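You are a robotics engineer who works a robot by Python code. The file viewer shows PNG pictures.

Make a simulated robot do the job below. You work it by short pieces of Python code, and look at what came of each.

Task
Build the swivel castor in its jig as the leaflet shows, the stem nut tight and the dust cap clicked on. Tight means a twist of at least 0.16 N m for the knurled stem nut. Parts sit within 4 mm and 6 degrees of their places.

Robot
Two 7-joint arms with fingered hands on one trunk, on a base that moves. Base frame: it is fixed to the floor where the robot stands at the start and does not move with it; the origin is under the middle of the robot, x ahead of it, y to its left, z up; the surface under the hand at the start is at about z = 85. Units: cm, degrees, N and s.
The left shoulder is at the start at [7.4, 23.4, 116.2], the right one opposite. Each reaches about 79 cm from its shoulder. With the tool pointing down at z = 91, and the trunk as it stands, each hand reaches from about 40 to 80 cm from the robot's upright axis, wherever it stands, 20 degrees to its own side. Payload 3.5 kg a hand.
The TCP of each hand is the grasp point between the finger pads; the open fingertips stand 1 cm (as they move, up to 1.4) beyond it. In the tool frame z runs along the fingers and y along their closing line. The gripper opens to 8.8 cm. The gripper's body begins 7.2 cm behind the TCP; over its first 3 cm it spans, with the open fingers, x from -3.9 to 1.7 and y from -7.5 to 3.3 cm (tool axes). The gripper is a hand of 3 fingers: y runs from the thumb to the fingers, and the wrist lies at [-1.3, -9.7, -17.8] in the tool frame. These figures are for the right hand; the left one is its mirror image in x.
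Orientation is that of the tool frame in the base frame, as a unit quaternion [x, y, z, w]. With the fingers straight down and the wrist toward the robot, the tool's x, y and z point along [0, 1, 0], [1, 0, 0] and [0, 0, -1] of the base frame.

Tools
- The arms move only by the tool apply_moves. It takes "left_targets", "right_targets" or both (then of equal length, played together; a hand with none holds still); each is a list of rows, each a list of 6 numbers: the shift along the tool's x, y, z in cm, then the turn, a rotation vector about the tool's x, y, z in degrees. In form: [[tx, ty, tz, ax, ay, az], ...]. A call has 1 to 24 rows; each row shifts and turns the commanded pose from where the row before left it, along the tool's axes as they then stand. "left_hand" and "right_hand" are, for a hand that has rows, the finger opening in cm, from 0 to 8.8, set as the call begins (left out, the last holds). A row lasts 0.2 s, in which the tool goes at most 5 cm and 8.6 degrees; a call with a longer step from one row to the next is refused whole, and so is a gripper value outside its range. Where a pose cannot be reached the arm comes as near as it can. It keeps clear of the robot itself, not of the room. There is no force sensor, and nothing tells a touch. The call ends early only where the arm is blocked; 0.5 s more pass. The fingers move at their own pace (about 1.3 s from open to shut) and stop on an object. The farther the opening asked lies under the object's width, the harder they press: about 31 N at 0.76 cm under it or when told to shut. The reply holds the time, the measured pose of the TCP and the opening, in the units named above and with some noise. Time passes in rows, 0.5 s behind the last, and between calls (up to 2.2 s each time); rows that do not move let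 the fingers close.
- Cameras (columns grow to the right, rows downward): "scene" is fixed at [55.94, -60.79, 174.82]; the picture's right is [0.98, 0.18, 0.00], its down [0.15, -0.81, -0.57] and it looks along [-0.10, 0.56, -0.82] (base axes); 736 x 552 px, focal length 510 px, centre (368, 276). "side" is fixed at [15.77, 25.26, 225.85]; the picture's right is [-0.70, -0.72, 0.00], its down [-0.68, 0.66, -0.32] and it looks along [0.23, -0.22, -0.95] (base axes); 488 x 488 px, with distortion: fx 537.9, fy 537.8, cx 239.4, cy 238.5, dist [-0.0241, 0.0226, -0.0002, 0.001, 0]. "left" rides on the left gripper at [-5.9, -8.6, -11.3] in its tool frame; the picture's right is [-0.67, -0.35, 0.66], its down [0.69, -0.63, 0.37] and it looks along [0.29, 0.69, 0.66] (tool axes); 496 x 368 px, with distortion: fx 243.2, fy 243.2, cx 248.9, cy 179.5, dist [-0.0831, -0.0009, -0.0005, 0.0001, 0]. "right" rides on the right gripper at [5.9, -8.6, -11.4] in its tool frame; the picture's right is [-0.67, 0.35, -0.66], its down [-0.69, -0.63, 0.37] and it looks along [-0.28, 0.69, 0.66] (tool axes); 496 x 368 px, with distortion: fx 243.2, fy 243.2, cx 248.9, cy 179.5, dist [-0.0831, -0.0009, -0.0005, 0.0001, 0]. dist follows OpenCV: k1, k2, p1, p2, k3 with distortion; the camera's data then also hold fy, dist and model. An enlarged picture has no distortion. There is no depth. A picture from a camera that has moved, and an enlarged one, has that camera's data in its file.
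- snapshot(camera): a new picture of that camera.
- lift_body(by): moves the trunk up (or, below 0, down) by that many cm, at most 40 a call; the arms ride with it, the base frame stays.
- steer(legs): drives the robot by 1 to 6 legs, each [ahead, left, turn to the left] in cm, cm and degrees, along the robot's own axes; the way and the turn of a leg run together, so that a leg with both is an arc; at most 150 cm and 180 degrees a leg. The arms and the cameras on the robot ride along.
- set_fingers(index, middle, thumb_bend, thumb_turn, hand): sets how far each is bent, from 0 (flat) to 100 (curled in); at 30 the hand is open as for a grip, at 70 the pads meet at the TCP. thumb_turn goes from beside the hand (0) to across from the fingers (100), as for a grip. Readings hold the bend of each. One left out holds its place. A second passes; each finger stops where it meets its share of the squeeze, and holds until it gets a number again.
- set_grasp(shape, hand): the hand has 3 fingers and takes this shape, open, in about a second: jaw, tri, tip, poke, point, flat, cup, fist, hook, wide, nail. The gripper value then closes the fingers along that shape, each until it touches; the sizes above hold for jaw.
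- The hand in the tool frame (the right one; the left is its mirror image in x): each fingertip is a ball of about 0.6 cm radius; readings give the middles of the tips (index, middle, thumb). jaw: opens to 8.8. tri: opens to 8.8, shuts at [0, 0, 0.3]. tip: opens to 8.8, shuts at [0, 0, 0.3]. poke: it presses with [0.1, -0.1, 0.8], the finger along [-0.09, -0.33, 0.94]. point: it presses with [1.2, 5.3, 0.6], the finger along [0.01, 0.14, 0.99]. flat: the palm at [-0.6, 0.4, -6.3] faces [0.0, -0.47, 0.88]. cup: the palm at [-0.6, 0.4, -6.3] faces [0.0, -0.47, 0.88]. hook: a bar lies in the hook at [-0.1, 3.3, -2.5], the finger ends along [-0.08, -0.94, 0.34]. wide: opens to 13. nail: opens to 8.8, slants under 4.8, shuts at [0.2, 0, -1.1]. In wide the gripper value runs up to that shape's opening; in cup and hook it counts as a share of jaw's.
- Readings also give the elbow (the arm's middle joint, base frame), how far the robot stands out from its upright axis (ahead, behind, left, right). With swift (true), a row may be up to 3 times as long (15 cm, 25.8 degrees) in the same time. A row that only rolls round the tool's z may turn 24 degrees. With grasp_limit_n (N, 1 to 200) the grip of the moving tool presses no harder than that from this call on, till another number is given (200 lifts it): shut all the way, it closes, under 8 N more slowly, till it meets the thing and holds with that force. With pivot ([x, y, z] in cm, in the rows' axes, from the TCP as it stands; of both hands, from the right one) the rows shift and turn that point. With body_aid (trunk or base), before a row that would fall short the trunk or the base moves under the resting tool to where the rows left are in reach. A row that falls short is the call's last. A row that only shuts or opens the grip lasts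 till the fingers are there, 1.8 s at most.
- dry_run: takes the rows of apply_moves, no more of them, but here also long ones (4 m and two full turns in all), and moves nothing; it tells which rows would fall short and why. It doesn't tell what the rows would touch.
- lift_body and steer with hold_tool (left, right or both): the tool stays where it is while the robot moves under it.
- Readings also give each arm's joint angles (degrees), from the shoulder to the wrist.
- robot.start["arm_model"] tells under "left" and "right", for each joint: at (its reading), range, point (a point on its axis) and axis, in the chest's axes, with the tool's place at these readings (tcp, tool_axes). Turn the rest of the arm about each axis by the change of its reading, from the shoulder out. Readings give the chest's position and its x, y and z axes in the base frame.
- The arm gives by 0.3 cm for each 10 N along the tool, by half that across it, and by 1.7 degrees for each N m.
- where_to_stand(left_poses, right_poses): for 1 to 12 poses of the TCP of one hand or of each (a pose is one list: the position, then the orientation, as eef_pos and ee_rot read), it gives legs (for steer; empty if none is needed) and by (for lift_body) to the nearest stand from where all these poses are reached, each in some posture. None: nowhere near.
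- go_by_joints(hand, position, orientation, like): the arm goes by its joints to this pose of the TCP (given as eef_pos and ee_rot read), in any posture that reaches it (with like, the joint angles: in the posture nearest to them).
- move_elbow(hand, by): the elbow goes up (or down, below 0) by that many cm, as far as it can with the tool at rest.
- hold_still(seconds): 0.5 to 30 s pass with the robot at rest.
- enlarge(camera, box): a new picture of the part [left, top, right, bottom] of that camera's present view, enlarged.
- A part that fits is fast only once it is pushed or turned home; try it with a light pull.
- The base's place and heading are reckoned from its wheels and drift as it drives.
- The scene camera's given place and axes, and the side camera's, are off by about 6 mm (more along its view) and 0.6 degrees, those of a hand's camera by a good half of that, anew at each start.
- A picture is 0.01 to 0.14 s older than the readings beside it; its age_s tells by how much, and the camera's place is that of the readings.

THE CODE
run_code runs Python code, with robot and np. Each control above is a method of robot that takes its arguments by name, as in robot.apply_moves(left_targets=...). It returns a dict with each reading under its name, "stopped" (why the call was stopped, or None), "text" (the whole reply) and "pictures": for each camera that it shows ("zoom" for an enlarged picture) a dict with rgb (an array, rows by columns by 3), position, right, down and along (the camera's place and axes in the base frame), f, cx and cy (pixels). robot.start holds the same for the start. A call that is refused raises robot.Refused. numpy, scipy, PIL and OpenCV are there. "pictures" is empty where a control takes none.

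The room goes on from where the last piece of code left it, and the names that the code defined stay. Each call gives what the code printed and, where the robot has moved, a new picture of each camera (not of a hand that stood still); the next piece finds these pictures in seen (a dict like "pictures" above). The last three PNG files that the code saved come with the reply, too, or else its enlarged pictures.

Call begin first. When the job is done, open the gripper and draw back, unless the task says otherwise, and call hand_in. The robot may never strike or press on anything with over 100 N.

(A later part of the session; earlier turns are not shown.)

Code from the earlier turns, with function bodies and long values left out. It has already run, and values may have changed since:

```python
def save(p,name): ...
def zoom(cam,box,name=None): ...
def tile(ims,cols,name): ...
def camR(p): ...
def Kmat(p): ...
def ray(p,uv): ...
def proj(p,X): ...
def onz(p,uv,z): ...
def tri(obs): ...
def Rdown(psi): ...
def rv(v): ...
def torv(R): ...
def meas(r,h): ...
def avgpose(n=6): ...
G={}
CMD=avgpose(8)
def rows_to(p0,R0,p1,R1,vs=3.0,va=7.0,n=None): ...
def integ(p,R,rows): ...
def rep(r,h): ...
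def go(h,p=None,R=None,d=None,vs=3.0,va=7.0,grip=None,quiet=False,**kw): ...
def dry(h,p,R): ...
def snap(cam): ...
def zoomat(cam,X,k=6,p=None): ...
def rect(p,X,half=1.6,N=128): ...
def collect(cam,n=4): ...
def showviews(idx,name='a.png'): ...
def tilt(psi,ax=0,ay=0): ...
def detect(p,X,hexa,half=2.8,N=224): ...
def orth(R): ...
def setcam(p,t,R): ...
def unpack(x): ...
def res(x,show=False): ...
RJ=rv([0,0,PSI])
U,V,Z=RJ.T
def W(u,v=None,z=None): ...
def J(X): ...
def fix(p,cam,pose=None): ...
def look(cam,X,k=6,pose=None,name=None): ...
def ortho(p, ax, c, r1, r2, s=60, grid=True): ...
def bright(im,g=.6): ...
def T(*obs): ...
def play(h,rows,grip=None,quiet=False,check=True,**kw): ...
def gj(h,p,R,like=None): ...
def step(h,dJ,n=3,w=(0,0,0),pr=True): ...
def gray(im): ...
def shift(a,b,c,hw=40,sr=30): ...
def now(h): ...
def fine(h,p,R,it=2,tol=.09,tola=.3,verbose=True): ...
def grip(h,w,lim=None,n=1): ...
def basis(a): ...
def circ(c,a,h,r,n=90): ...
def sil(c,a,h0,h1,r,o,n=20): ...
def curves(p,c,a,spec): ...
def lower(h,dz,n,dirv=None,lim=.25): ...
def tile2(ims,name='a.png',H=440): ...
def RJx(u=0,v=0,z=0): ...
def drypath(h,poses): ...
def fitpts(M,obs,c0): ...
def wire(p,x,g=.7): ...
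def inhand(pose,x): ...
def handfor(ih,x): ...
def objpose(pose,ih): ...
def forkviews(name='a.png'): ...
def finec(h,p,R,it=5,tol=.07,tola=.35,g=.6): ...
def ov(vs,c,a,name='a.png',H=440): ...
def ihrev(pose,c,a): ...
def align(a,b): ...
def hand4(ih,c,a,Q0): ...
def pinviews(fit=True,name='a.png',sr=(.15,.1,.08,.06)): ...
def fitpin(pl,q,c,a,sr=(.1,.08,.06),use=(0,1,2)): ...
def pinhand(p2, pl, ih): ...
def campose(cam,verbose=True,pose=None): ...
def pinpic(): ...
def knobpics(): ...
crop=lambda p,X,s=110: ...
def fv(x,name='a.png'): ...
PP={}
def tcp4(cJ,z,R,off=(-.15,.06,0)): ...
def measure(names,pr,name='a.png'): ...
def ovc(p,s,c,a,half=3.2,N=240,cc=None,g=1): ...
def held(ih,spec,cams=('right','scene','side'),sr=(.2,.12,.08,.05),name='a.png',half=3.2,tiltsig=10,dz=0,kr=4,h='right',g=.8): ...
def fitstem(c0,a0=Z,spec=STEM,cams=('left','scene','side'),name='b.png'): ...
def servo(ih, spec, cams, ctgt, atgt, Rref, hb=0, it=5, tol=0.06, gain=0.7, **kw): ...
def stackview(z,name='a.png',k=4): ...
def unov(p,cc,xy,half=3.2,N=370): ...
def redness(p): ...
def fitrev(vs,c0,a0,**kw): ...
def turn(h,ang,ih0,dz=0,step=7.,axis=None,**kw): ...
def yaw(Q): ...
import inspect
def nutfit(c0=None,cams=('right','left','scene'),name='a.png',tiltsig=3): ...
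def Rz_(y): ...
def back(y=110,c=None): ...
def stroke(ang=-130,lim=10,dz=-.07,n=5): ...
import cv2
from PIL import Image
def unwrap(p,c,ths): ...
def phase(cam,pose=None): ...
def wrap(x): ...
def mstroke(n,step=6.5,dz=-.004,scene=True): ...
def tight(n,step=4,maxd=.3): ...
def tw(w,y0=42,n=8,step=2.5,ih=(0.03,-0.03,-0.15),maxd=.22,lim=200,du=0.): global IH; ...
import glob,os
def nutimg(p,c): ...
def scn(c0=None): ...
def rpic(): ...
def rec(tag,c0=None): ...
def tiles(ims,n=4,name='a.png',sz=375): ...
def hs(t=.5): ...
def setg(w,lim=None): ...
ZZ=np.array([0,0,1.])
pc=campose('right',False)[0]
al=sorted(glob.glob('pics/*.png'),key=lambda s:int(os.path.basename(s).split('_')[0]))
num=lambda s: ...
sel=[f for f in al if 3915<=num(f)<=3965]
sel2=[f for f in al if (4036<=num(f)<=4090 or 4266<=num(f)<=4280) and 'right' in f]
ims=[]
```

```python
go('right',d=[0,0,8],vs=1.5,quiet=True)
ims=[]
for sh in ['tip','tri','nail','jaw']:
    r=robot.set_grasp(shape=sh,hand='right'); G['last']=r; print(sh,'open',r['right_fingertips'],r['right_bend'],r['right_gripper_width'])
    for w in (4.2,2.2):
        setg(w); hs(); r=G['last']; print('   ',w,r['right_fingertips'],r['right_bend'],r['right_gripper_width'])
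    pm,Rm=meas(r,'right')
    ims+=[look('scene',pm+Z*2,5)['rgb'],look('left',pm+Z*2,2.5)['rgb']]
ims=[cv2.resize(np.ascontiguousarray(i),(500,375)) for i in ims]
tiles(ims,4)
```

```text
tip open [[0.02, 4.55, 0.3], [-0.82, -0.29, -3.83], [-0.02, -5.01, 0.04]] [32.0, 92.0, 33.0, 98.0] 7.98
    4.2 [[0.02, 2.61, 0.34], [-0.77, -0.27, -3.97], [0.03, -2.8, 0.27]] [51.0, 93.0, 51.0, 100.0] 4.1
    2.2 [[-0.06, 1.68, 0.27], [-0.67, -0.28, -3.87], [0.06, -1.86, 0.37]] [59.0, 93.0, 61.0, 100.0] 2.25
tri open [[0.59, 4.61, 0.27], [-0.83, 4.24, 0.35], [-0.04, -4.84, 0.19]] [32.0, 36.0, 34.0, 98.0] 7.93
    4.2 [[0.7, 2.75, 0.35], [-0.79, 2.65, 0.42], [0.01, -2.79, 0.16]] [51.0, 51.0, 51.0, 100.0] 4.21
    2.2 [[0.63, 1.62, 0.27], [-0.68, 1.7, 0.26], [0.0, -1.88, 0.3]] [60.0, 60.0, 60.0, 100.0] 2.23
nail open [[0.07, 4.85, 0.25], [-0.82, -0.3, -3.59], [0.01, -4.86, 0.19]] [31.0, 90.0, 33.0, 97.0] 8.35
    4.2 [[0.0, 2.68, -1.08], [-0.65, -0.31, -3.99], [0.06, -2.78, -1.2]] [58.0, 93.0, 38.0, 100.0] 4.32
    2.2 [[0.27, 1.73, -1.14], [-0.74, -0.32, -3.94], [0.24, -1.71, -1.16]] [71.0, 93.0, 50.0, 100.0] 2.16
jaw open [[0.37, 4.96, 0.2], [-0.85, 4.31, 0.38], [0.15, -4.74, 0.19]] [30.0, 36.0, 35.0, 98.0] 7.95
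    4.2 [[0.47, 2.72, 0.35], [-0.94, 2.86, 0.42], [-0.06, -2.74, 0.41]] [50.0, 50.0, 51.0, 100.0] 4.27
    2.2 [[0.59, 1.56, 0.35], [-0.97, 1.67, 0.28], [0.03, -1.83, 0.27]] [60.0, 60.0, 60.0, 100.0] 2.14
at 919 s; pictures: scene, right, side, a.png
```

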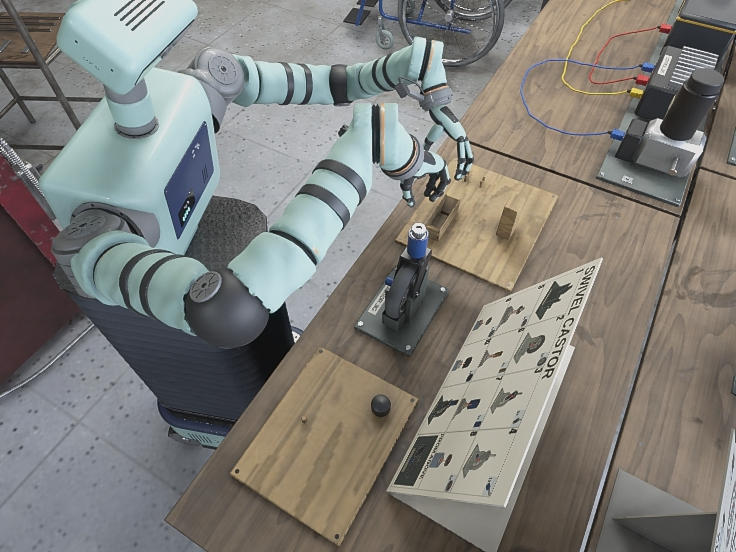

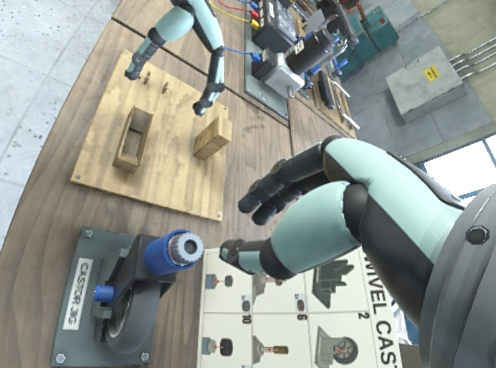

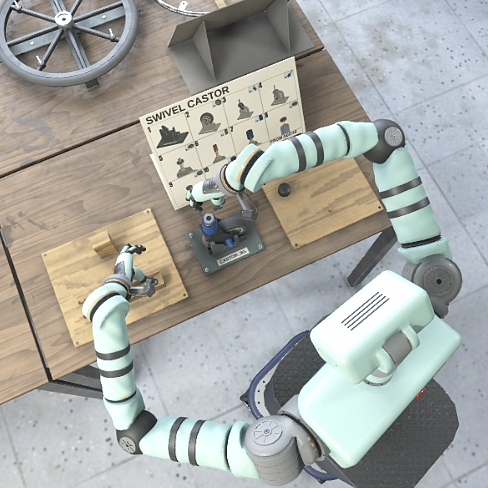

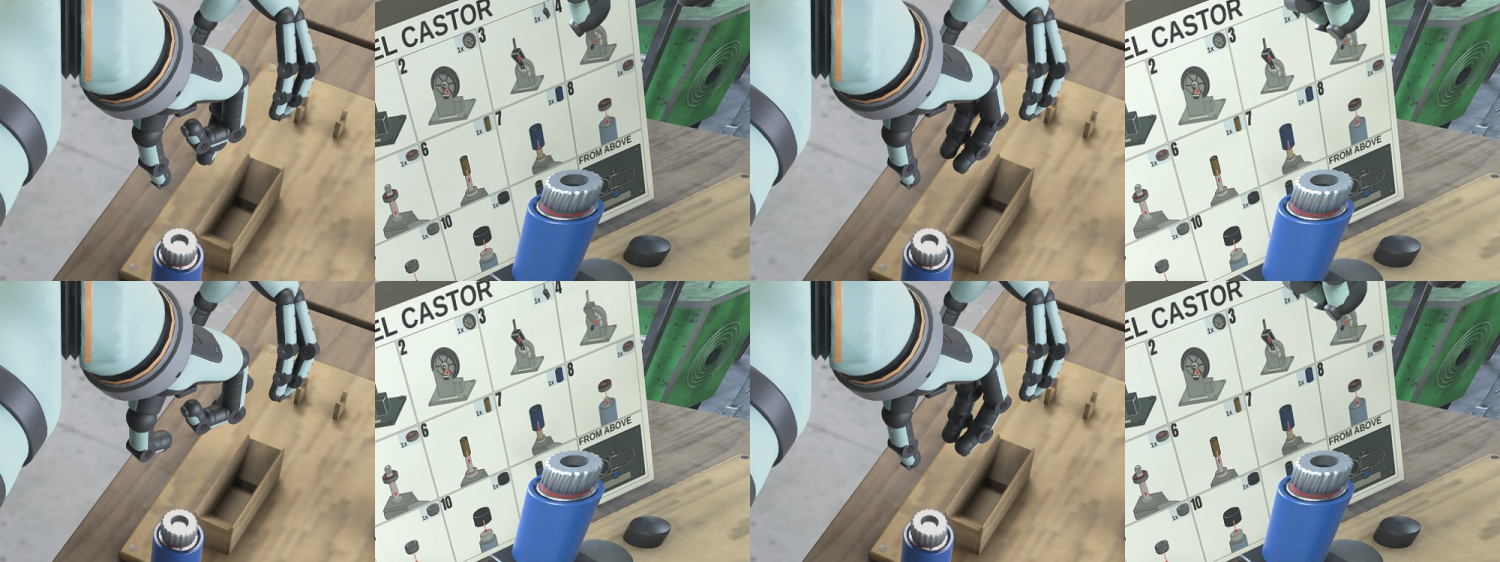

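```python
r=robot.set_grasp(shape='tri',hand='right'); setg(4.2,6)
IH=np.array([0.0,-0.04,-0.15]); cc,ph,am,p=scn(); print(J(cc),ph)
Q=Rz_(42); go('right',W(.17,3.65,107.11)-Q@IH,Q,vs=1.2,quiet=True)
def tw2(F,y0=58,n=10,step=4,maxd=.3,du=-.03):
    cc,ph,am,p=scn(); G['nutc']=cc.copy()
    back(y0,cc+RJ@np.array([du,0,0]))
    G['ims']=[];G['cs']=[]
    c0=rec('open'); setg(0,6); rec('grip6'); setg(0,F); c_=rec('grip%d'%F)
    for i in range(n):
        if np.linalg.norm(c_-c0)>maxd: break
        turn('right',-step,IH,step=8,axis=ZZ,quiet=True,check=False); c_=rec(str((i+1)*step))
    setg(4.2); hs(); rec('open'); tiles(G['ims'],5,sz=300)
tw2(15)
```

```text
[  0.213   3.661 107.11 ] -1.1629239829099771
finec right 1 J [  0.202   3.67  106.975] e [ 0.013 -0.03   0.015] a [ 0.018  0.096 -0.059]
    open t 926.1 lag -0.05 ph  -1.3 0.034 nut [0.205 3.659] ih [-0.032  0.034] w 4.22 [[0.73, 2.74, 0.32], [-0.79, 2.69, 0.4], [-0.01, -2.89, 0.35]]
   grip6 t 927.5 lag  0.06 ph  -1.0 0.033 nut [0.204 3.634] ih [-0.049 -0.029] w 1.82 [[0.72, 1.55, 0.34], [-0.69, 1.37, 0.4], [-0.01, -1.79, 0.36]]
  grip15 t 928.2 lag  0.06 ph  -0.4 0.031 nut [0.212 3.644] ih [-0.036 -0.006] w 1.82 [[0.69, 1.42, 0.29], [-0.69, 1.37, 0.4], [0.0, -1.8, 0.33]]
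       4 t 929.0 lag  0.25 ph  -1.8 0.033 nut [0.23  3.649] ih [-0.062 -0.024] w 1.82 [[0.69, 1.42, 0.29], [-0.69, 1.37, 0.4], [0.02, -1.62, 0.18]]
       8 t 929.6 lag  0.01 ph  -2.4 0.031 nut [0.407 3.669] ih [-0.147  0.089] w 1.81 [[0.68, 1.35, 0.29], [-0.74, 1.51, 0.33], [-0.14, -1.72, 0.17]]
      12 t 930.2 lag  0.46 ph  -2.5 0.036 nut [0.343 3.582] ih [-0.147  0.006] w 1.73 [[0.68, 1.35, 0.29], [-0.74, 1.51, 0.33], [-0.14, -1.73, 0.21]]
      16 t 930.7 lag  0.46 ph  -4.1 0.035 nut [0.333 3.58 ] ih [-0.111 -0.02 ] w 1.7 [[0.68, 1.35, 0.29], [-0.74, 1.51, 0.33], [-0.14, -1.73, 0.21]]
      20 t 931.3 lag  0.20 ph  -6.0 0.035 nut [0.322 3.583] ih [-0.151 -0.016] w 1.72 [[0.68, 1.35, 0.29], [-0.74, 1.51, 0.33], [-0.14, -1.69, 0.13]]
      24 t 932.1 lag  0.31 ph  -6.1 0.035 nut [0.245 3.654] ih [-0.056  0.073] w 1.76 [[0.78, 1.25, 0.26], [-0.91, 1.4, 0.34], [-0.01, -1.63, 0.19]]
      28 t 933.0 lag  0.35 ph  -6.7 0.034 nut [0.232 3.639] ih [-0.08   0.086] w 1.76 [[0.78, 1.25, 0.26], [-0.91, 1.4, 0.34], [-0.1, -1.59, 0.23]]
      32 t 933.5 lag  0.66 ph  -7.9 0.035 nut [0.206 3.595] ih [-0.14   0.148] w 1.76 [[0.77, 1.29, 0.37], [-0.73, 1.38, 0.36], [-0.1, -1.59, 0.23]]
      36 t 934.1 lag  0.27 ph  -8.2 0.035 nut [0.184 3.586] ih [-0.147  0.147] w 1.77 [[0.77, 1.29, 0.37], [-0.72, 1.52, 0.34], [-0.22, -1.61, 0.22]]
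      40 t 934.8 lag  0.55 ph   6.4 0.034 nut [0.222 3.617] ih [-0.136  0.143] w 1.75 [[0.77, 1.29, 0.37], [-0.67, 1.49, 0.43], [-0.22, -1.61, 0.22]]
    open t 936.7 lag -0.09 ph   7.2 0.035 nut [0.171 3.657] ih [-0.095 -0.059] w 4.15 [[0.8, 2.62, 0.38], [-0.71, 2.68, 0.35], [-0.02, -2.84, 0.18]]
at 937 s; pictures: scene, right, side, a.png
```

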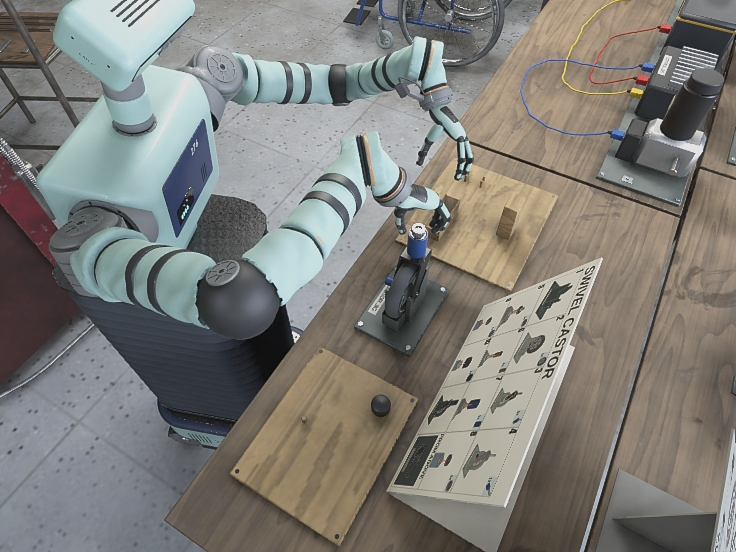

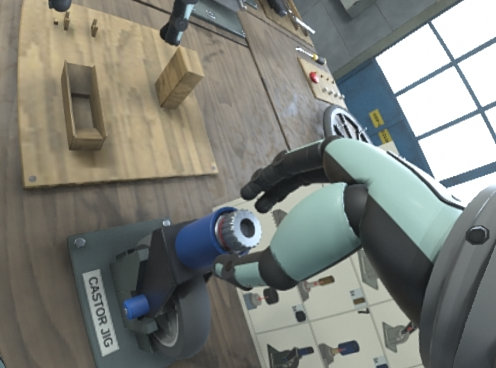

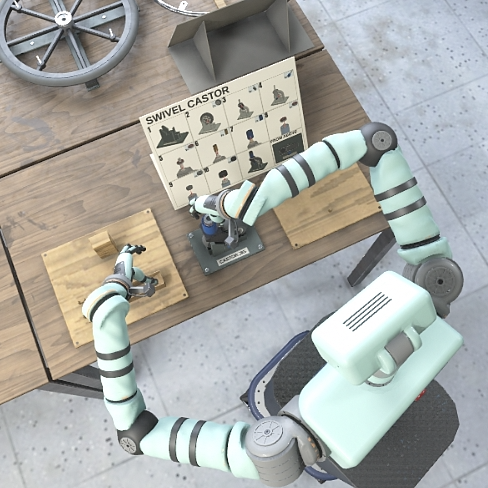

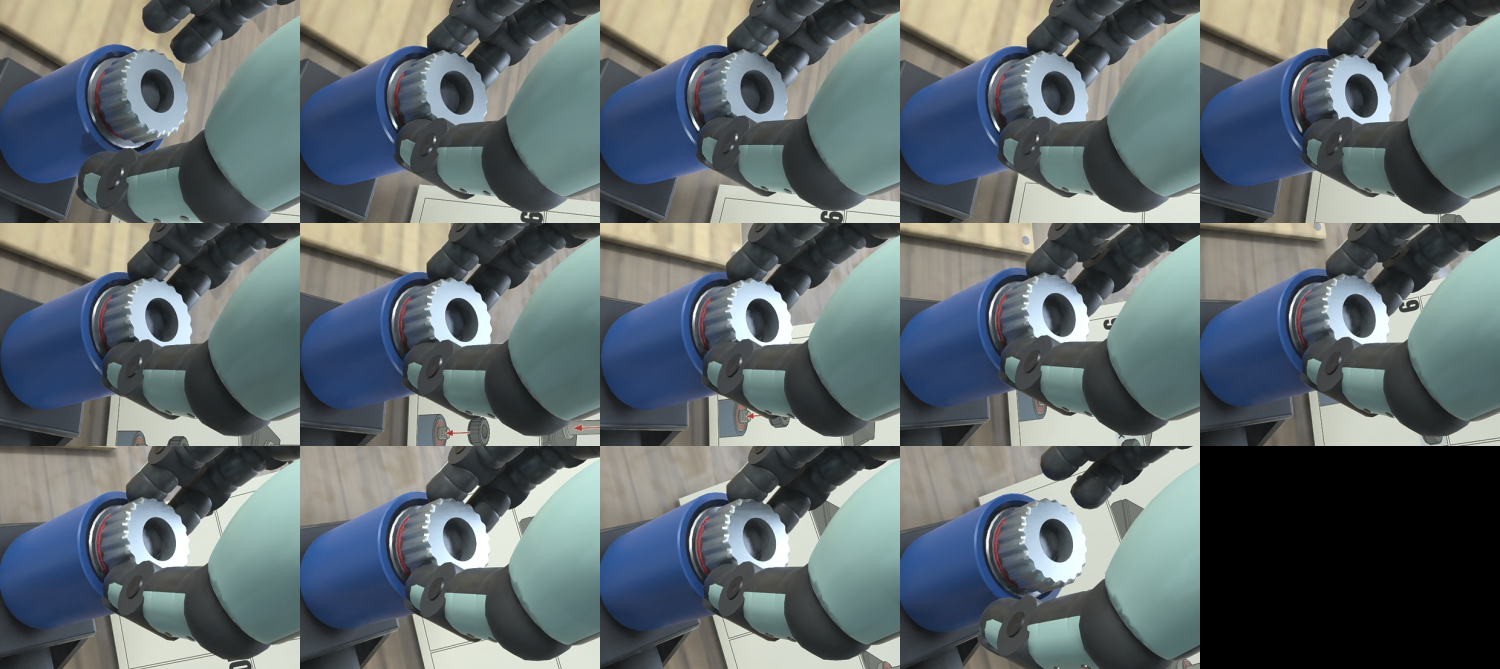

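```python
def tw2(F,y0=58,n=10,step=4,maxd=.3,du=-.03,w=0):
    cc,ph,am,p=scn(); G['nutc']=cc.copy()
    back(y0,cc+RJ@np.array([du,0,0]))
    G['ims']=[];G['cs']=[]
    c0=rec('open'); setg(0,6); rec('grip6'); setg(w,F); hs(.5); c_=rec('grip%d'%F)
    for i in range(n):
        if np.linalg.norm(c_-c0)>maxd: break
        turn('right',-step,IH,step=8,axis=ZZ,quiet=True,check=False); c_=rec(str((i+1)*step))
    setg(4.2); hs(); rec('open'); tiles(G['ims'],5,sz=300)
tw2(22,n=11,du=-.05)
```

```text
finec right 1 J [  0.117   3.727 106.983] e [-0.012  0.032  0.023] a [-0.112  0.074  0.411]
    open t 940.0 lag  0.42 ph   7.1 0.034 nut [0.165 3.653] ih [-0.136 -0.057] w 4.15 [[0.8, 2.62, 0.38], [-0.71, 2.68, 0.35], [-0.02, -2.84, 0.18]]
   grip6 t 941.5 lag  0.42 ph   7.4 0.029 nut [0.176 3.645] ih [-0.161 -0.102] w 1.92 [[0.78, 1.33, 0.45], [-0.7, 1.53, 0.32], [-0.02, -1.81, 0.2]]
  grip22 t 942.7 lag  0.42 ph  -4.4 0.001 nut [ 1.948 14.761] ih [ 0.392 11.172] w 1.49 [[0.79, 1.24, 0.4], [-0.78, 1.44, 0.33], [0.05, -1.55, 0.2]]
    open t 944.5 lag  0.42 ph   7.1 0.034 nut [0.167 3.654] ih [-0.129 -0.061] w 4.13 [[0.77, 2.7, 0.31], [-0.77, 2.59, 0.32], [0.0, -2.76, 0.31]]
at 945 s; pictures: scene, right, side, a.png
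```

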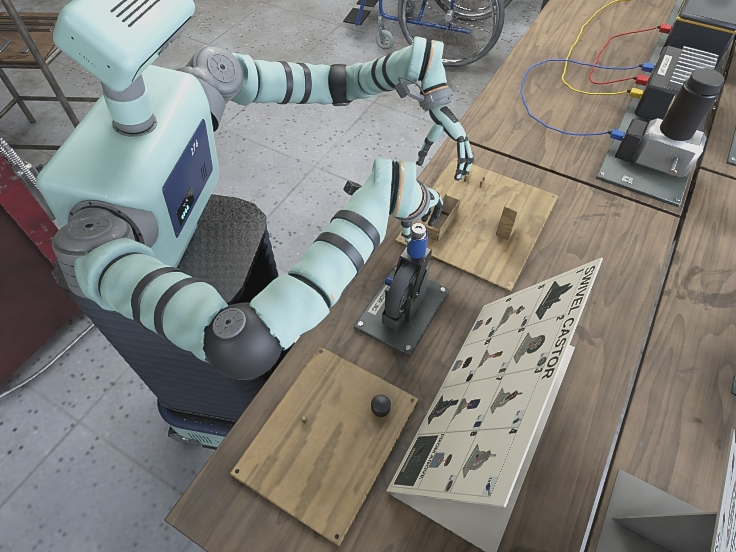

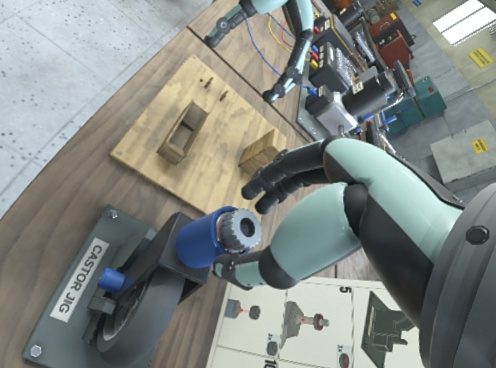

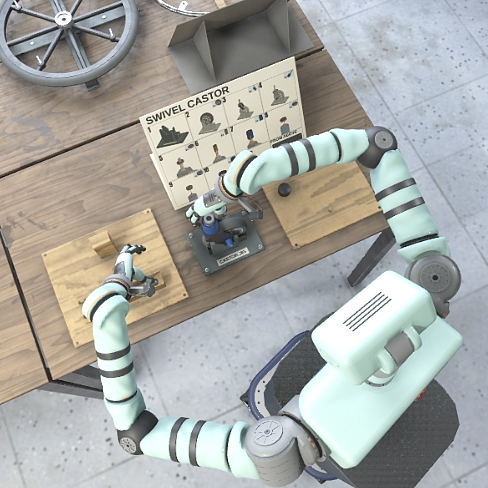

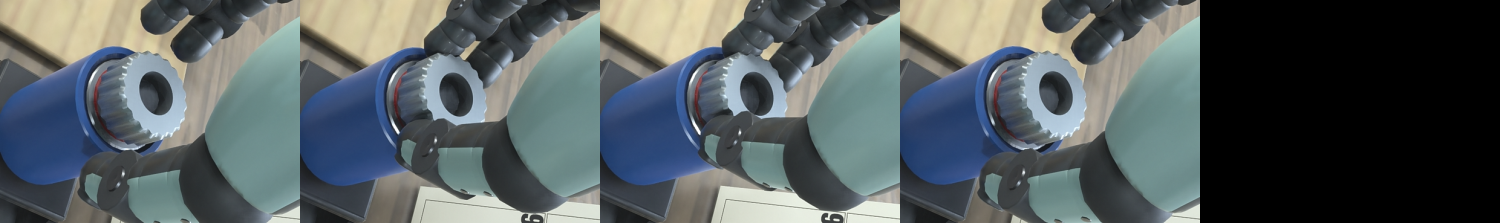

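```python
src=inspect.getsource(nutimg).replace("m=cv2.matchTemplate(img,G['tmpl'],cv2.TM_CCOEFF_NORMED);","m=cv2.matchTemplate(img,G['tmpl'],cv2.TM_CCOEFF_NORMED); u0=proj(p,W(.1,3.6,107.1))[0]-G['toff']; yy,xx=np.mgrid[:m.shape[0],:m.shape[1]]; m[np.hypot(xx-u0[0],yy-u0[1])>40]=-1;")
exec(src)
tw2(22,y0=50,n=11,du=0.02)
```

```text
finec right 0 J [  0.208   3.673 106.988] e [ 0.007 -0.018  0.028] a [ 0.091 -0.221  0.384]
    open t 946.2 lag  0.38 ph   7.1 0.035 nut [0.169 3.656] ih [ 0.035 -0.065] w 4.13 [[0.77, 2.7, 0.31], [-0.77, 2.59, 0.32], [0.0, -2.76, 0.31]]
   grip6 t 947.7 lag  0.38 ph   7.4 0.035 nut [0.166 3.652] ih [ 0.054 -0.033] w 1.95 [[0.67, 1.49, 0.37], [-0.71, 1.53, 0.32], [-0.06, -1.69, 0.22]]
  grip22 t 948.9 lag  0.38 ph   7.4 0.035 nut [0.168 3.648] ih [-0.009  0.001] w 1.64 [[0.78, 1.43, 0.24], [-0.66, 1.37, 0.26], [-0.12, -1.65, 0.21]]
       4 t 949.5 lag  0.31 ph   7.1 0.036 nut [0.182 3.655] ih [-0.068 -0.009] w 1.57 [[0.81, 1.3, 0.27], [-0.66, 1.37, 0.26], [-0.2, -1.59, 0.22]]
       8 t 950.2 lag  0.46 ph   6.4 0.032 nut [0.234 3.671] ih [-0.073  0.011] w 1.54 [[0.81, 1.3, 0.27], [-0.66, 1.37, 0.26], [-0.33, -1.6, 0.24]]
      12 t 950.9 lag  0.56 ph   6.5 0.036 nut [0.266 3.676] ih [-0.071  0.006] w 1.52 [[0.81, 1.3, 0.27], [-0.66, 1.37, 0.26], [-0.39, -1.62, 0.25]]
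      16 t 951.5 lag  0.46 ph   6.5 0.035 nut [0.247 3.662] ih [-0.028  0.025] w 1.51 [[0.81, 1.3, 0.27], [-0.9, 1.27, 0.28], [-0.33, -1.59, 0.19]]
      20 t 952.2 lag  0.67 ph   6.4 0.037 nut [0.212 3.696] ih [0.073 0.003] w 1.57 [[0.71, 1.38, 0.36], [-0.82, 1.27, 0.28], [-0.33, -1.59, 0.19]]
      24 t 952.9 lag  0.66 ph   3.9 0.033 nut [0.205 3.723] ih [0.035 0.048] w 1.56 [[0.71, 1.38, 0.36], [-0.82, 1.27, 0.28], [0.17, -1.61, 0.2]]
      28 t 953.4 lag  0.75 ph   3.4 0.034 nut [0.232 3.69 ] ih [-0.038  0.019] w 1.6 [[0.68, 1.32, 0.29], [-0.82, 1.27, 0.28], [0.17, -1.61, 0.2]]
      32 t 954.0 lag  0.55 ph   2.8 0.034 nut [0.276 3.61 ] ih [-0.088  0.019] w 1.6 [[0.68, 1.32, 0.29], [-0.78, 1.39, 0.28], [0.0, -1.6, 0.18]]
      36 t 954.5 lag  0.54 ph   1.9 0.034 nut [0.287 3.611] ih [-0.133 -0.007] w 1.59 [[0.68, 1.32, 0.29], [-0.78, 1.39, 0.28], [-0.13, -1.62, 0.23]]
      40 t 954.9 lag  1.03 ph   0.1 0.034 nut [0.346 3.593] ih [-0.174  0.013] w 1.58 [[0.68, 1.32, 0.29], [-0.9, 1.4, 0.27], [-0.26, -1.54, 0.21]]
      44 t 955.6 lag  0.65 ph  -3.1 0.034 nut [0.379 3.629] ih [-0.166  0.081] w 1.58 [[0.68, 1.32, 0.29], [-0.9, 1.4, 0.27], [-0.26, -1.54, 0.21]]
    open t 957.5 lag  0.32 ph  -1.9 0.036 nut [0.151 3.653] ih [-0.028 -0.07 ] w 4.15 [[0.75, 2.69, 0.31], [-0.63, 2.65, 0.39], [-0.02, -2.78, 0.28]]
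at 957 s; pictures: scene, right, side, a.png
```

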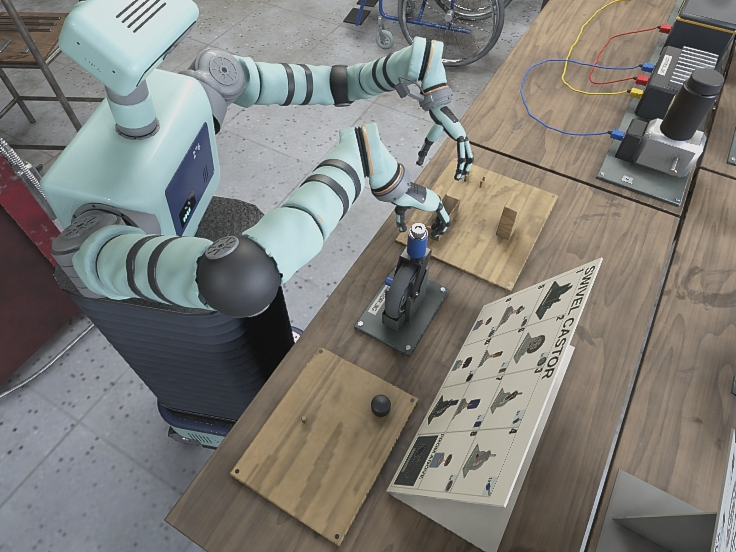

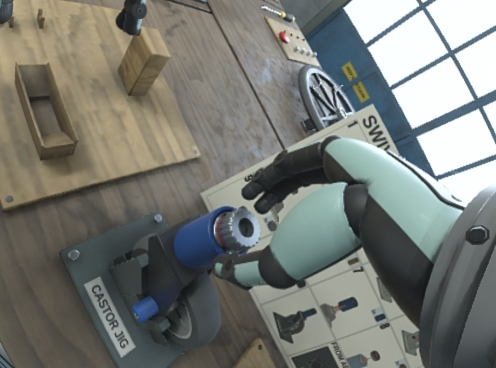

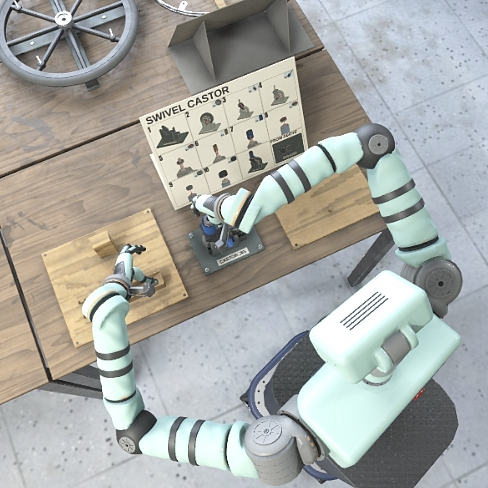

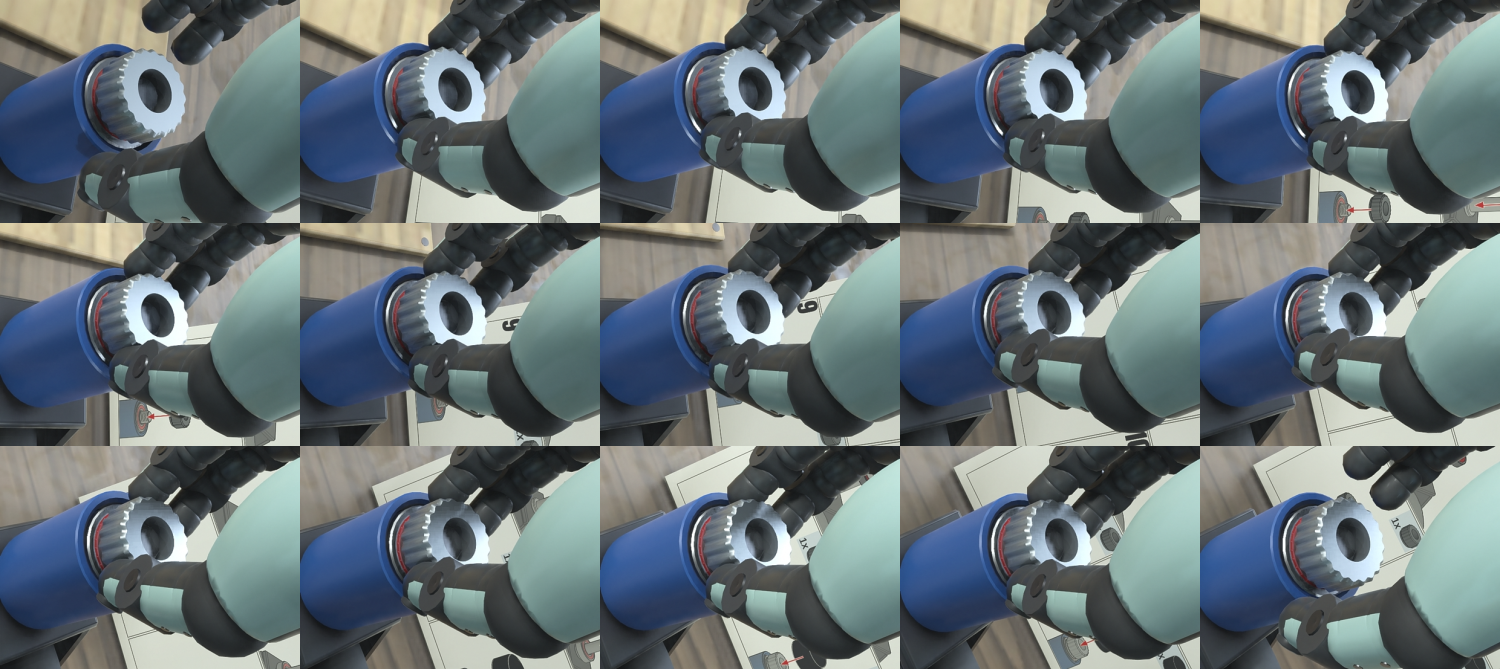

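```python
tw2(26,y0=50,n=13,du=0.01,maxd=.33)
```

```text
finec right 0 J [  0.17    3.742 107.013] e [-0.005  0.051  0.053] a [-0.125  0.06   0.222]
    open t 960.0 lag  0.23 ph  -2.0 0.036 nut [0.15  3.653] ih [-0.112 -0.069] w 4.15 [[0.75, 2.69, 0.31], [-0.63, 2.65, 0.39], [-0.02, -2.78, 0.28]]
   grip6 t 961.5 lag  0.23 ph  -1.8 0.035 nut [0.143 3.64 ] ih [-0.083 -0.067] w 1.81 [[0.86, 1.34, 0.3], [-0.68, 1.39, 0.51], [0.01, -1.9, 0.16]]
  grip26 t 962.6 lag  0.01 ph  -1.9 0.033 nut [0.136 3.644] ih [-0.055 -0.057] w 1.57 [[0.76, 1.33, 0.32], [-0.6, 1.38, 0.44], [0.06, -1.74, 0.13]]
       4 t 963.2 lag  0.21 ph  -2.2 0.034 nut [0.137 3.646] ih [-0.079 -0.072] w 1.54 [[0.76, 1.33, 0.32], [-0.6, 1.38, 0.44], [-0.1, -1.72, 0.23]]
       8 t 964.0 lag  0.46 ph  -2.6 0.034 nut [0.188 3.631] ih [-0.143 -0.049] w 1.43 [[0.99, 1.19, 0.32], [-0.92, 1.36, 0.41], [-0.22, -1.58, 0.19]]
      12 t 964.5 lag  0.15 ph  -3.3 0.035 nut [0.231 3.564] ih [-0.193 -0.039] w 1.37 [[0.87, 1.13, 0.21], [-0.92, 1.36, 0.41], [-0.25, -1.56, 0.15]]
      16 t 965.1 lag  0.46 ph  -3.2 0.035 nut [0.202 3.54 ] ih [-0.135 -0.102] w 1.34 [[0.81, 1.06, 0.19], [-0.92, 1.36, 0.41], [-0.36, -1.61, 0.22]]
      20 t 965.6 lag  0.92 ph  -3.1 0.035 nut [0.198 3.54 ] ih [-0.096 -0.106] w 1.3 [[0.9, 1.07, 0.22], [-0.92, 1.36, 0.41], [-0.36, -1.61, 0.22]]
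      24 t 966.3 lag  0.82 ph  -3.6 0.034 nut [0.204 3.55 ] ih [-0.07  -0.016] w 1.29 [[0.99, 1.17, 0.27], [-0.92, 1.36, 0.41], [-0.36, -1.61, 0.22]]
      28 t 966.9 lag  0.68 ph  -4.5 0.034 nut [0.198 3.567] ih [-0.027  0.008] w 1.23 [[1.09, 1.12, 0.13], [-0.95, 1.19, 0.38], [-0.45, -1.5, 0.18]]
      32 t 967.5 lag  0.64 ph  -2.7 0.035 nut [-0.864  2.819] ih [-0.01  -1.338] w 1.06 [[0.6, -0.04, -0.14], [-0.91, 0.24, -0.15], [1.43, 0.41, -0.59]]
    open t 969.7 lag  0.39 ph  -3.6 0.035 nut [-0.004  3.653] ih [ 0.036 -0.213] w 4.18 [[0.79, 2.71, 0.29], [-0.7, 2.72, 0.28], [0.01, -2.82, 0.28]]
at 970 s; pictures: scene, right, side, a.png
```

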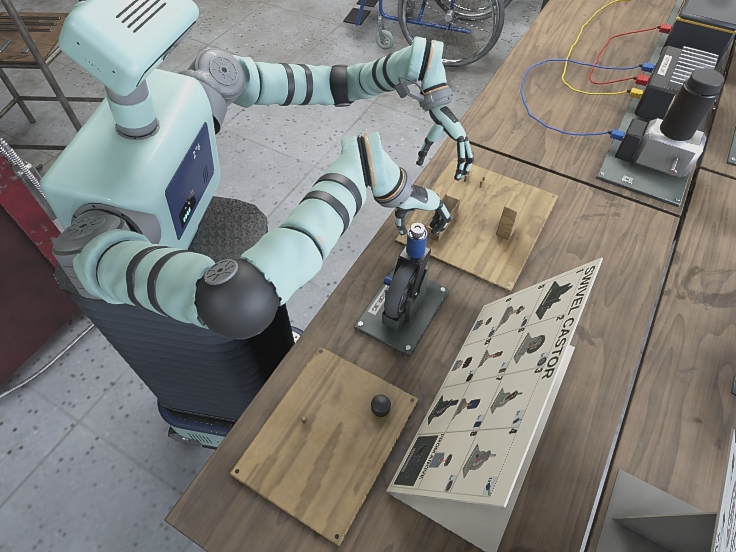

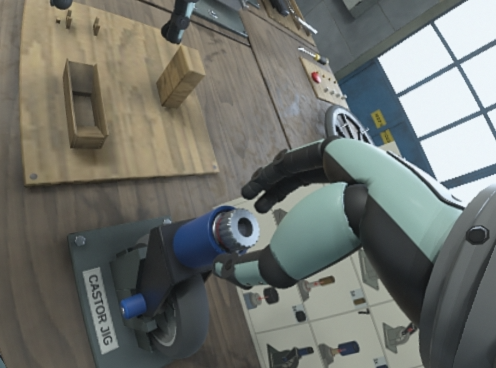

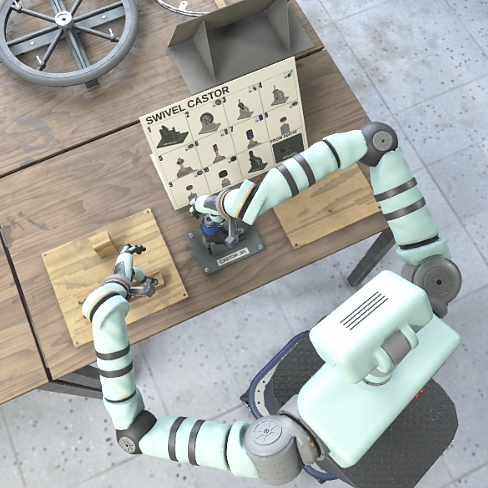

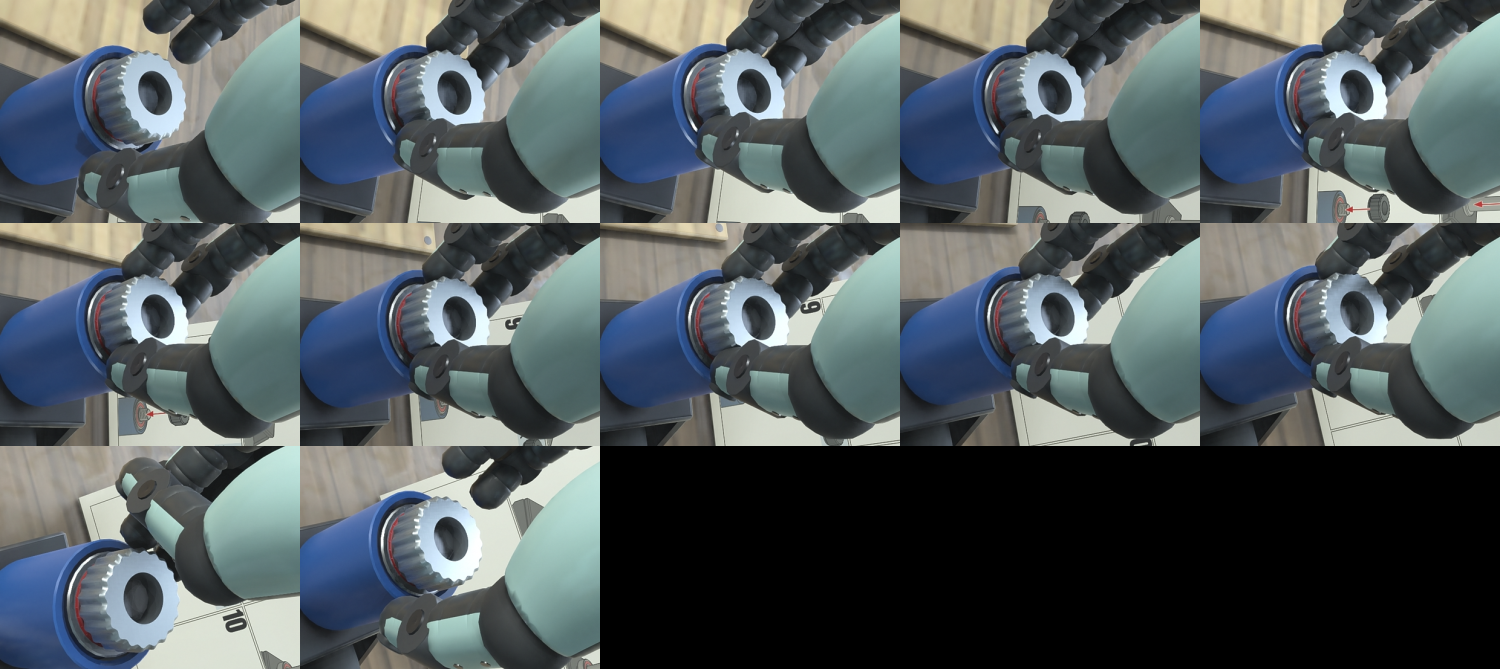

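```python
src=inspect.getsource(campose).replace('def campose(','def campose2(').replace('[.06,.06,.06,.08,.08,.08]','[.15,.15,.15,.5,.5,.5]').replace('return P+x[:3],rv(x[3:])@Q','G["nob"]=len(ob); return P+x[:3],rv(x[3:])@Q')
exec(src)
def lagrun(n,step=4,maxd=.3,c0=None):
    out=[]
    for i in range(n):
        turn('right',-step,IH,step=8,axis=ZZ,quiet=True,check=False); r=G['last']; pm,Rm=meas(r,'right')
        pc,Rc=campose2('right',False,(pm,Rm)); cc,ph,am,p=scn()
        l1=(torv(Rm@CMD['right'][1].T))[2]; l2=(torv(Rc@CMD['right'][1].T))[2]; out.append((l1,l2,ph))
        print(f"{(i+1)*step:3d} lag {l1:5.2f} cam {l2:5.2f} n {G['nob']} ph {ph:5.1f} nut {J(cc)[:2]} w {r['right_gripper_width']} tips x {[t[0] for t in r['right_fingertips']]}")
        if c0 is not None and np.linalg.norm(cc-c0)>maxd: break
    return np.array(out)
cc,ph,am,p=scn(); G['nutc']=cc.copy(); print(J(cc),ph)
back(50,cc+RJ@np.array([0.02,0,0]))
ref=lagrun(13); print(ref.mean(0))
turn('right',52,IH,step=7,axis=ZZ,quiet=True)
print(J(campose('right')[0]),J(CMD['right'][0]))
```

```text
[ -0.004   3.653 107.11 ] -3.5675529215781134
finec right 1 J [  0.055   3.689 106.983] e [ 0.025 -0.002  0.023] a [-0.068 -0.009 -0.147]
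  4 lag -0.16 cam -0.30 n 2 ph  -3.6 nut [-0.005  3.653] w 4.18 tips x [0.79, -0.7, 0.01]
  8 lag  0.35 cam  0.28 n 3 ph  -3.6 nut [-0.005  3.653] w 4.18 tips x [0.79, -0.7, 0.01]
 12 lag  0.05 cam  0.14 n 3 ph  -3.6 nut [-0.004  3.653] w 4.18 tips x [0.79, -0.7, 0.01]
 16 lag  0.05 cam  0.06 n 3 ph  -3.6 nut [-0.004  3.653] w 4.18 tips x [0.79, -0.7, 0.01]
 20 lag  0.16 cam  0.11 n 3 ph  -3.6 nut [-0.004  3.653] w 4.18 tips x [0.79, -0.7, 0.01]
 24 lag  0.15 cam  0.16 n 3 ph  -3.6 nut [-0.004  3.653] w 4.18 tips x [0.79, -0.7, 0.01]
 28 lag  0.17 cam  0.27 n 3 ph  -3.6 nut [-0.004  3.653] w 4.18 tips x [0.79, -0.7, 0.01]
 32 lag  0.14 cam  0.15 n 3 ph  -3.6 nut [-0.004  3.653] w 4.18 tips x [0.79, -0.7, 0.01]
 36 lag  0.13 cam  0.21 n 4 ph  -3.6 nut [-0.004  3.653] w 4.18 tips x [0.79, -0.7, 0.01]
 40 lag -0.02 cam  0.14 n 5 ph  -3.6 nut [-0.005  3.653] w 4.18 tips x [0.79, -0.7, 0.01]
 44 lag  0.00 cam  0.00 n 4 ph  -3.6 nut [-0.005  3.653] w 4.18 tips x [0.79, -0.7, 0.01]
 48 lag  0.11 cam  0.01 n 4 ph  -3.6 nut [-0.004  3.653] w 4.18 tips x [0.79, -0.7, 0.01]
 52 lag  0.06 cam  0.09 n 4 ph  -3.6 nut [-0.004  3.653] w 4.18 tips x [0.79, -0.7, 0.01]
[ 0.091  0.102 -3.574]
campose right ['jNL'] [ 0.025  0.062  0.02   0.04  -0.014 -0.011] res 0.005198541717983653
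[  0.161   3.632 106.82 ] [  0.03    3.691 106.96 ]
at 984 s; pictures: scene, right, side, 4920_zoom.png, 4921_zoom.png, 4922_zoom.png
```

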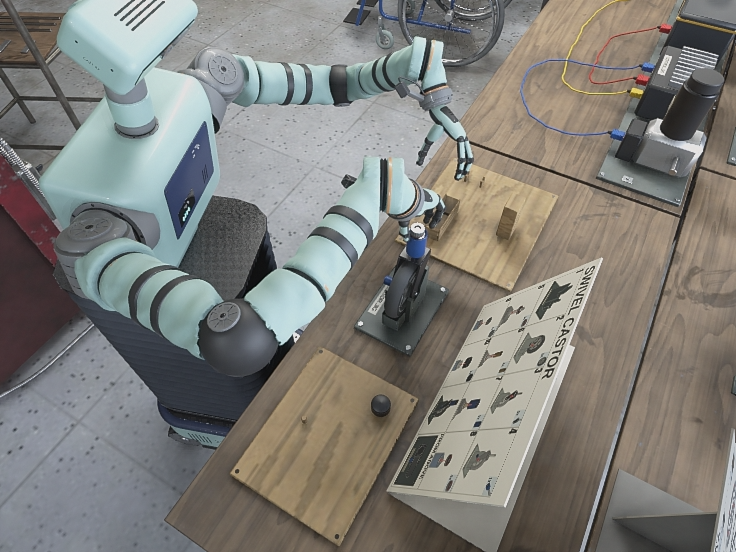

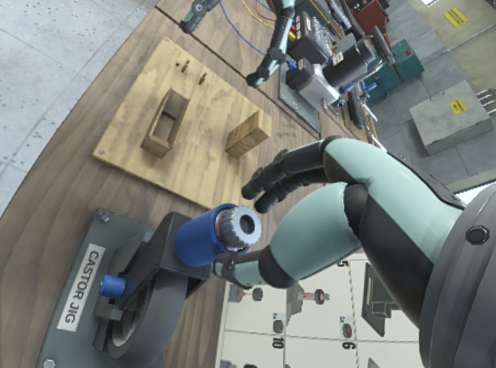

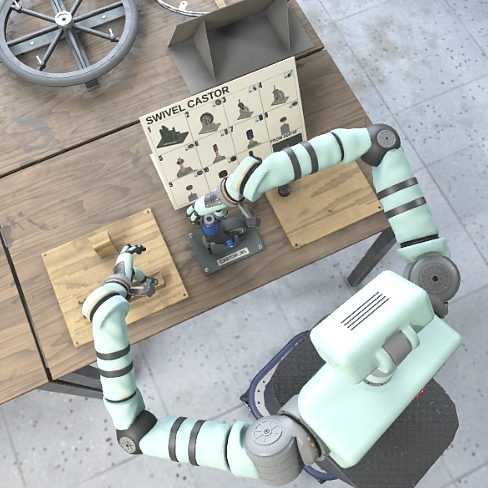

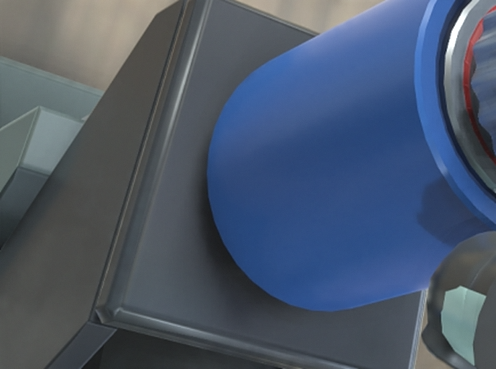

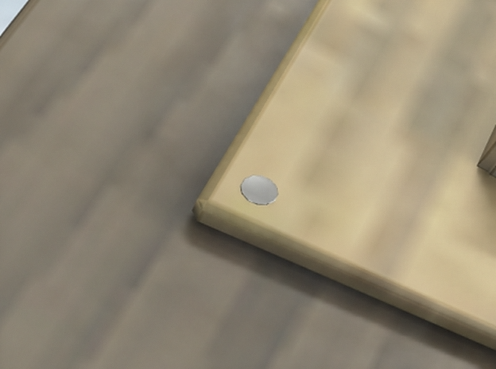

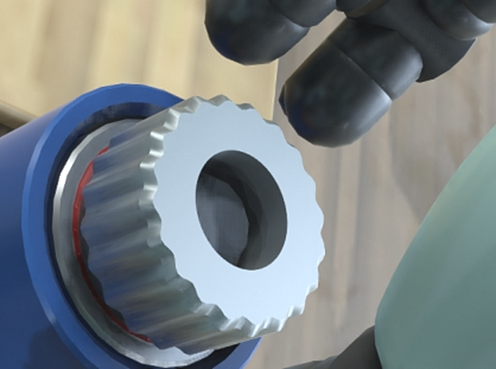

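```python
tg=CMD['right'][0].copy()
for i in range(3):
    e=tg-campose('right',False)[0]; print(e@RJ)
    if np.abs(e).max()<.07: break
    go('right',d=.7*e,quiet=True,check=False); CMD['right']=(tg.copy(),CMD['right'][1])
c0=scn()[0]
setg(0,6); setg(1.0,22); hs(); print(G['last']['right_gripper_width'],G['last']['right_fingertips'])
ld=lagrun(13,c0=c0,maxd=.35)
setg(4.2); hs(); pm,Rm=meas(G['last'],'right'); print('open lag',torv(Rm@CMD['right'][1].T)[2],torv(campose2('right',False)[1]@CMD['right'][1].T)[2])
cc,ph,am,p=scn(); print(J(cc),ph); print((ld[:,1]-ref[1:,1].mean())/1.7)
save(p,'a.png')
```

```text
[-0.128  0.049  0.13 ]
[-0.075  0.035  0.042]
1.68 [[0.81, 1.47, 0.24], [-0.8, 1.42, 0.29], [-0.04, -1.61, 0.19]]
  4 lag  0.06 cam  0.05 n 1 ph  -3.8 nut [0.06  3.665] w 1.64 tips x [0.81, -0.8, -0.17]
  8 lag -0.16 cam -0.13 n 2 ph  -3.8 nut [0.038 3.66 ] w 1.62 tips x [0.78, -0.62, -0.22]
 12 lag  0.15 cam  0.33 n 2 ph  -3.7 nut [0.013 3.652] w 1.55 tips x [0.78, -0.62, -0.22]
 16 lag  0.46 cam  0.42 n 3 ph  -4.2 nut [0.046 3.64 ] w 1.49 tips x [0.78, -0.6, -0.31]
 20 lag  0.67 cam  0.46 n 3 ph  -4.7 nut [0.096 3.61 ] w 1.51 tips x [0.78, -0.8, -0.31]
 24 lag  0.24 cam  0.36 n 3 ph  -3.6 nut [-0.183  3.811] w 1.49 tips x [0.88, -0.78, -0.1]
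 28 lag  0.17 cam  0.31 n 3 ph  -3.6 nut [-0.161  3.836] w 1.49 tips x [0.82, -0.78, -0.1]
 32 lag  0.71 cam  0.72 n 3 ph  -3.5 nut [-0.163  3.838] w 1.49 tips x [0.82, -0.78, -0.22]
 36 lag  0.29 cam  0.27 n 4 ph  -3.2 nut [-0.299  3.95 ] w 1.44 tips x [0.72, -0.82, 0.03]
open lag -0.03132094716595865 0.04455437262453836
[ -0.053   3.65  107.11 ] -3.6359045047602914
[-0.052 -0.153  0.113  0.166  0.192  0.135  0.102  0.344  0.08 ]
at 998 s; pictures: scene, right, side, a.png
```

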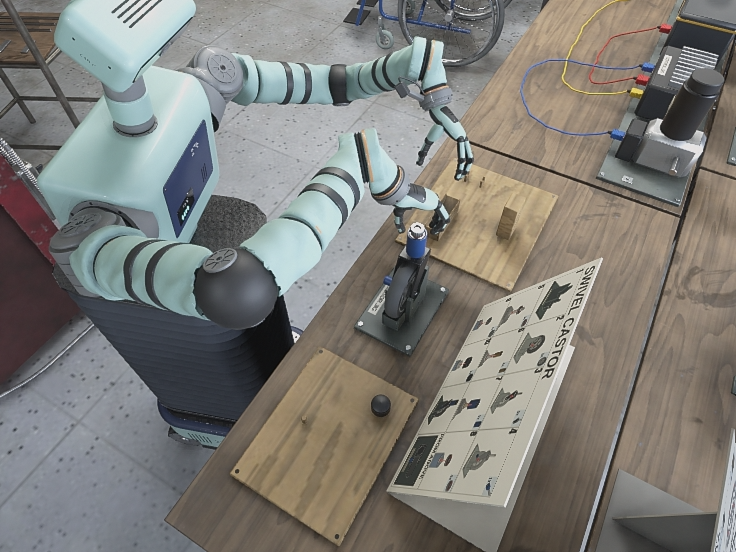

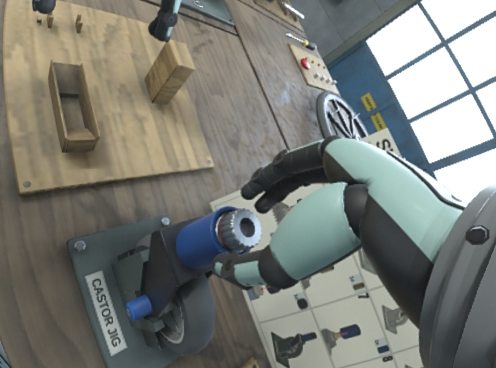

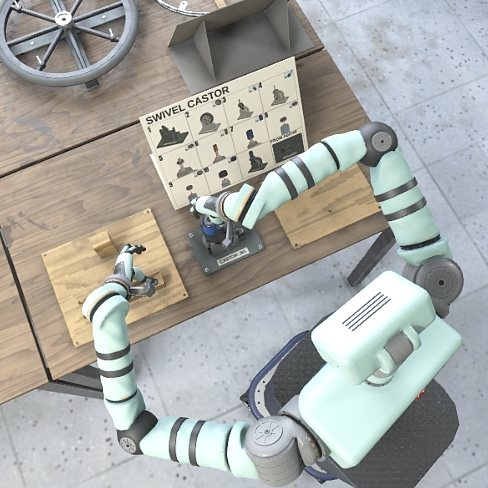

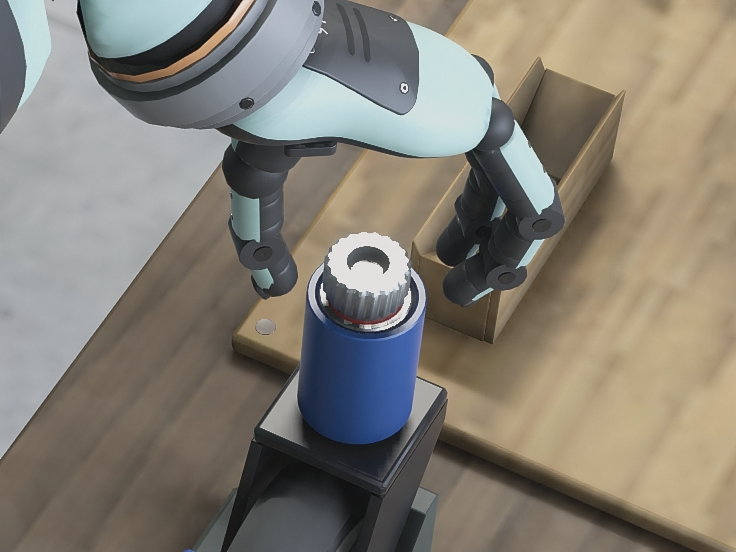

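```python
go('right',d=[0,0,5],vs=1.2,quiet=True)
setg(6.0,10)
Q=Rz_(0); go('right',W(3,-10,112.5),Q,quiet=True)
go('right',W(6.66,-21.05,93),Q)
pr=campose('right'); measure(['cap'],pr,'a.png'); print(PP['cap'])
pl=campose('left',False); sl=snap('left'); save(sl,'b.png')
```

```text
right pos [ 50.75 -26.92  92.96] err [ 0.046  0.145 -0.04 ] rot err [ 0.24  0.08 -0.16] w 5.88 J [87.3, 82.5, -91.4, 120.4, 68.3, -61.6, 92.3] stop None
campose right ['jFR', 'rFL'] [-0.022 -0.097  0.078  0.    -0.003 -0.02 ] res 0.016119150011599626
c J [  6.666 -21.044  87.868] axis J [0. 0. 1.] deg [ 0.   0.  57.3] inl 0.67
   cap moved [ 0.007  0.007 -0.015]
[  6.666 -21.044  87.868]
at 1005 s; pictures: scene, right, side, a.png, b.png
```

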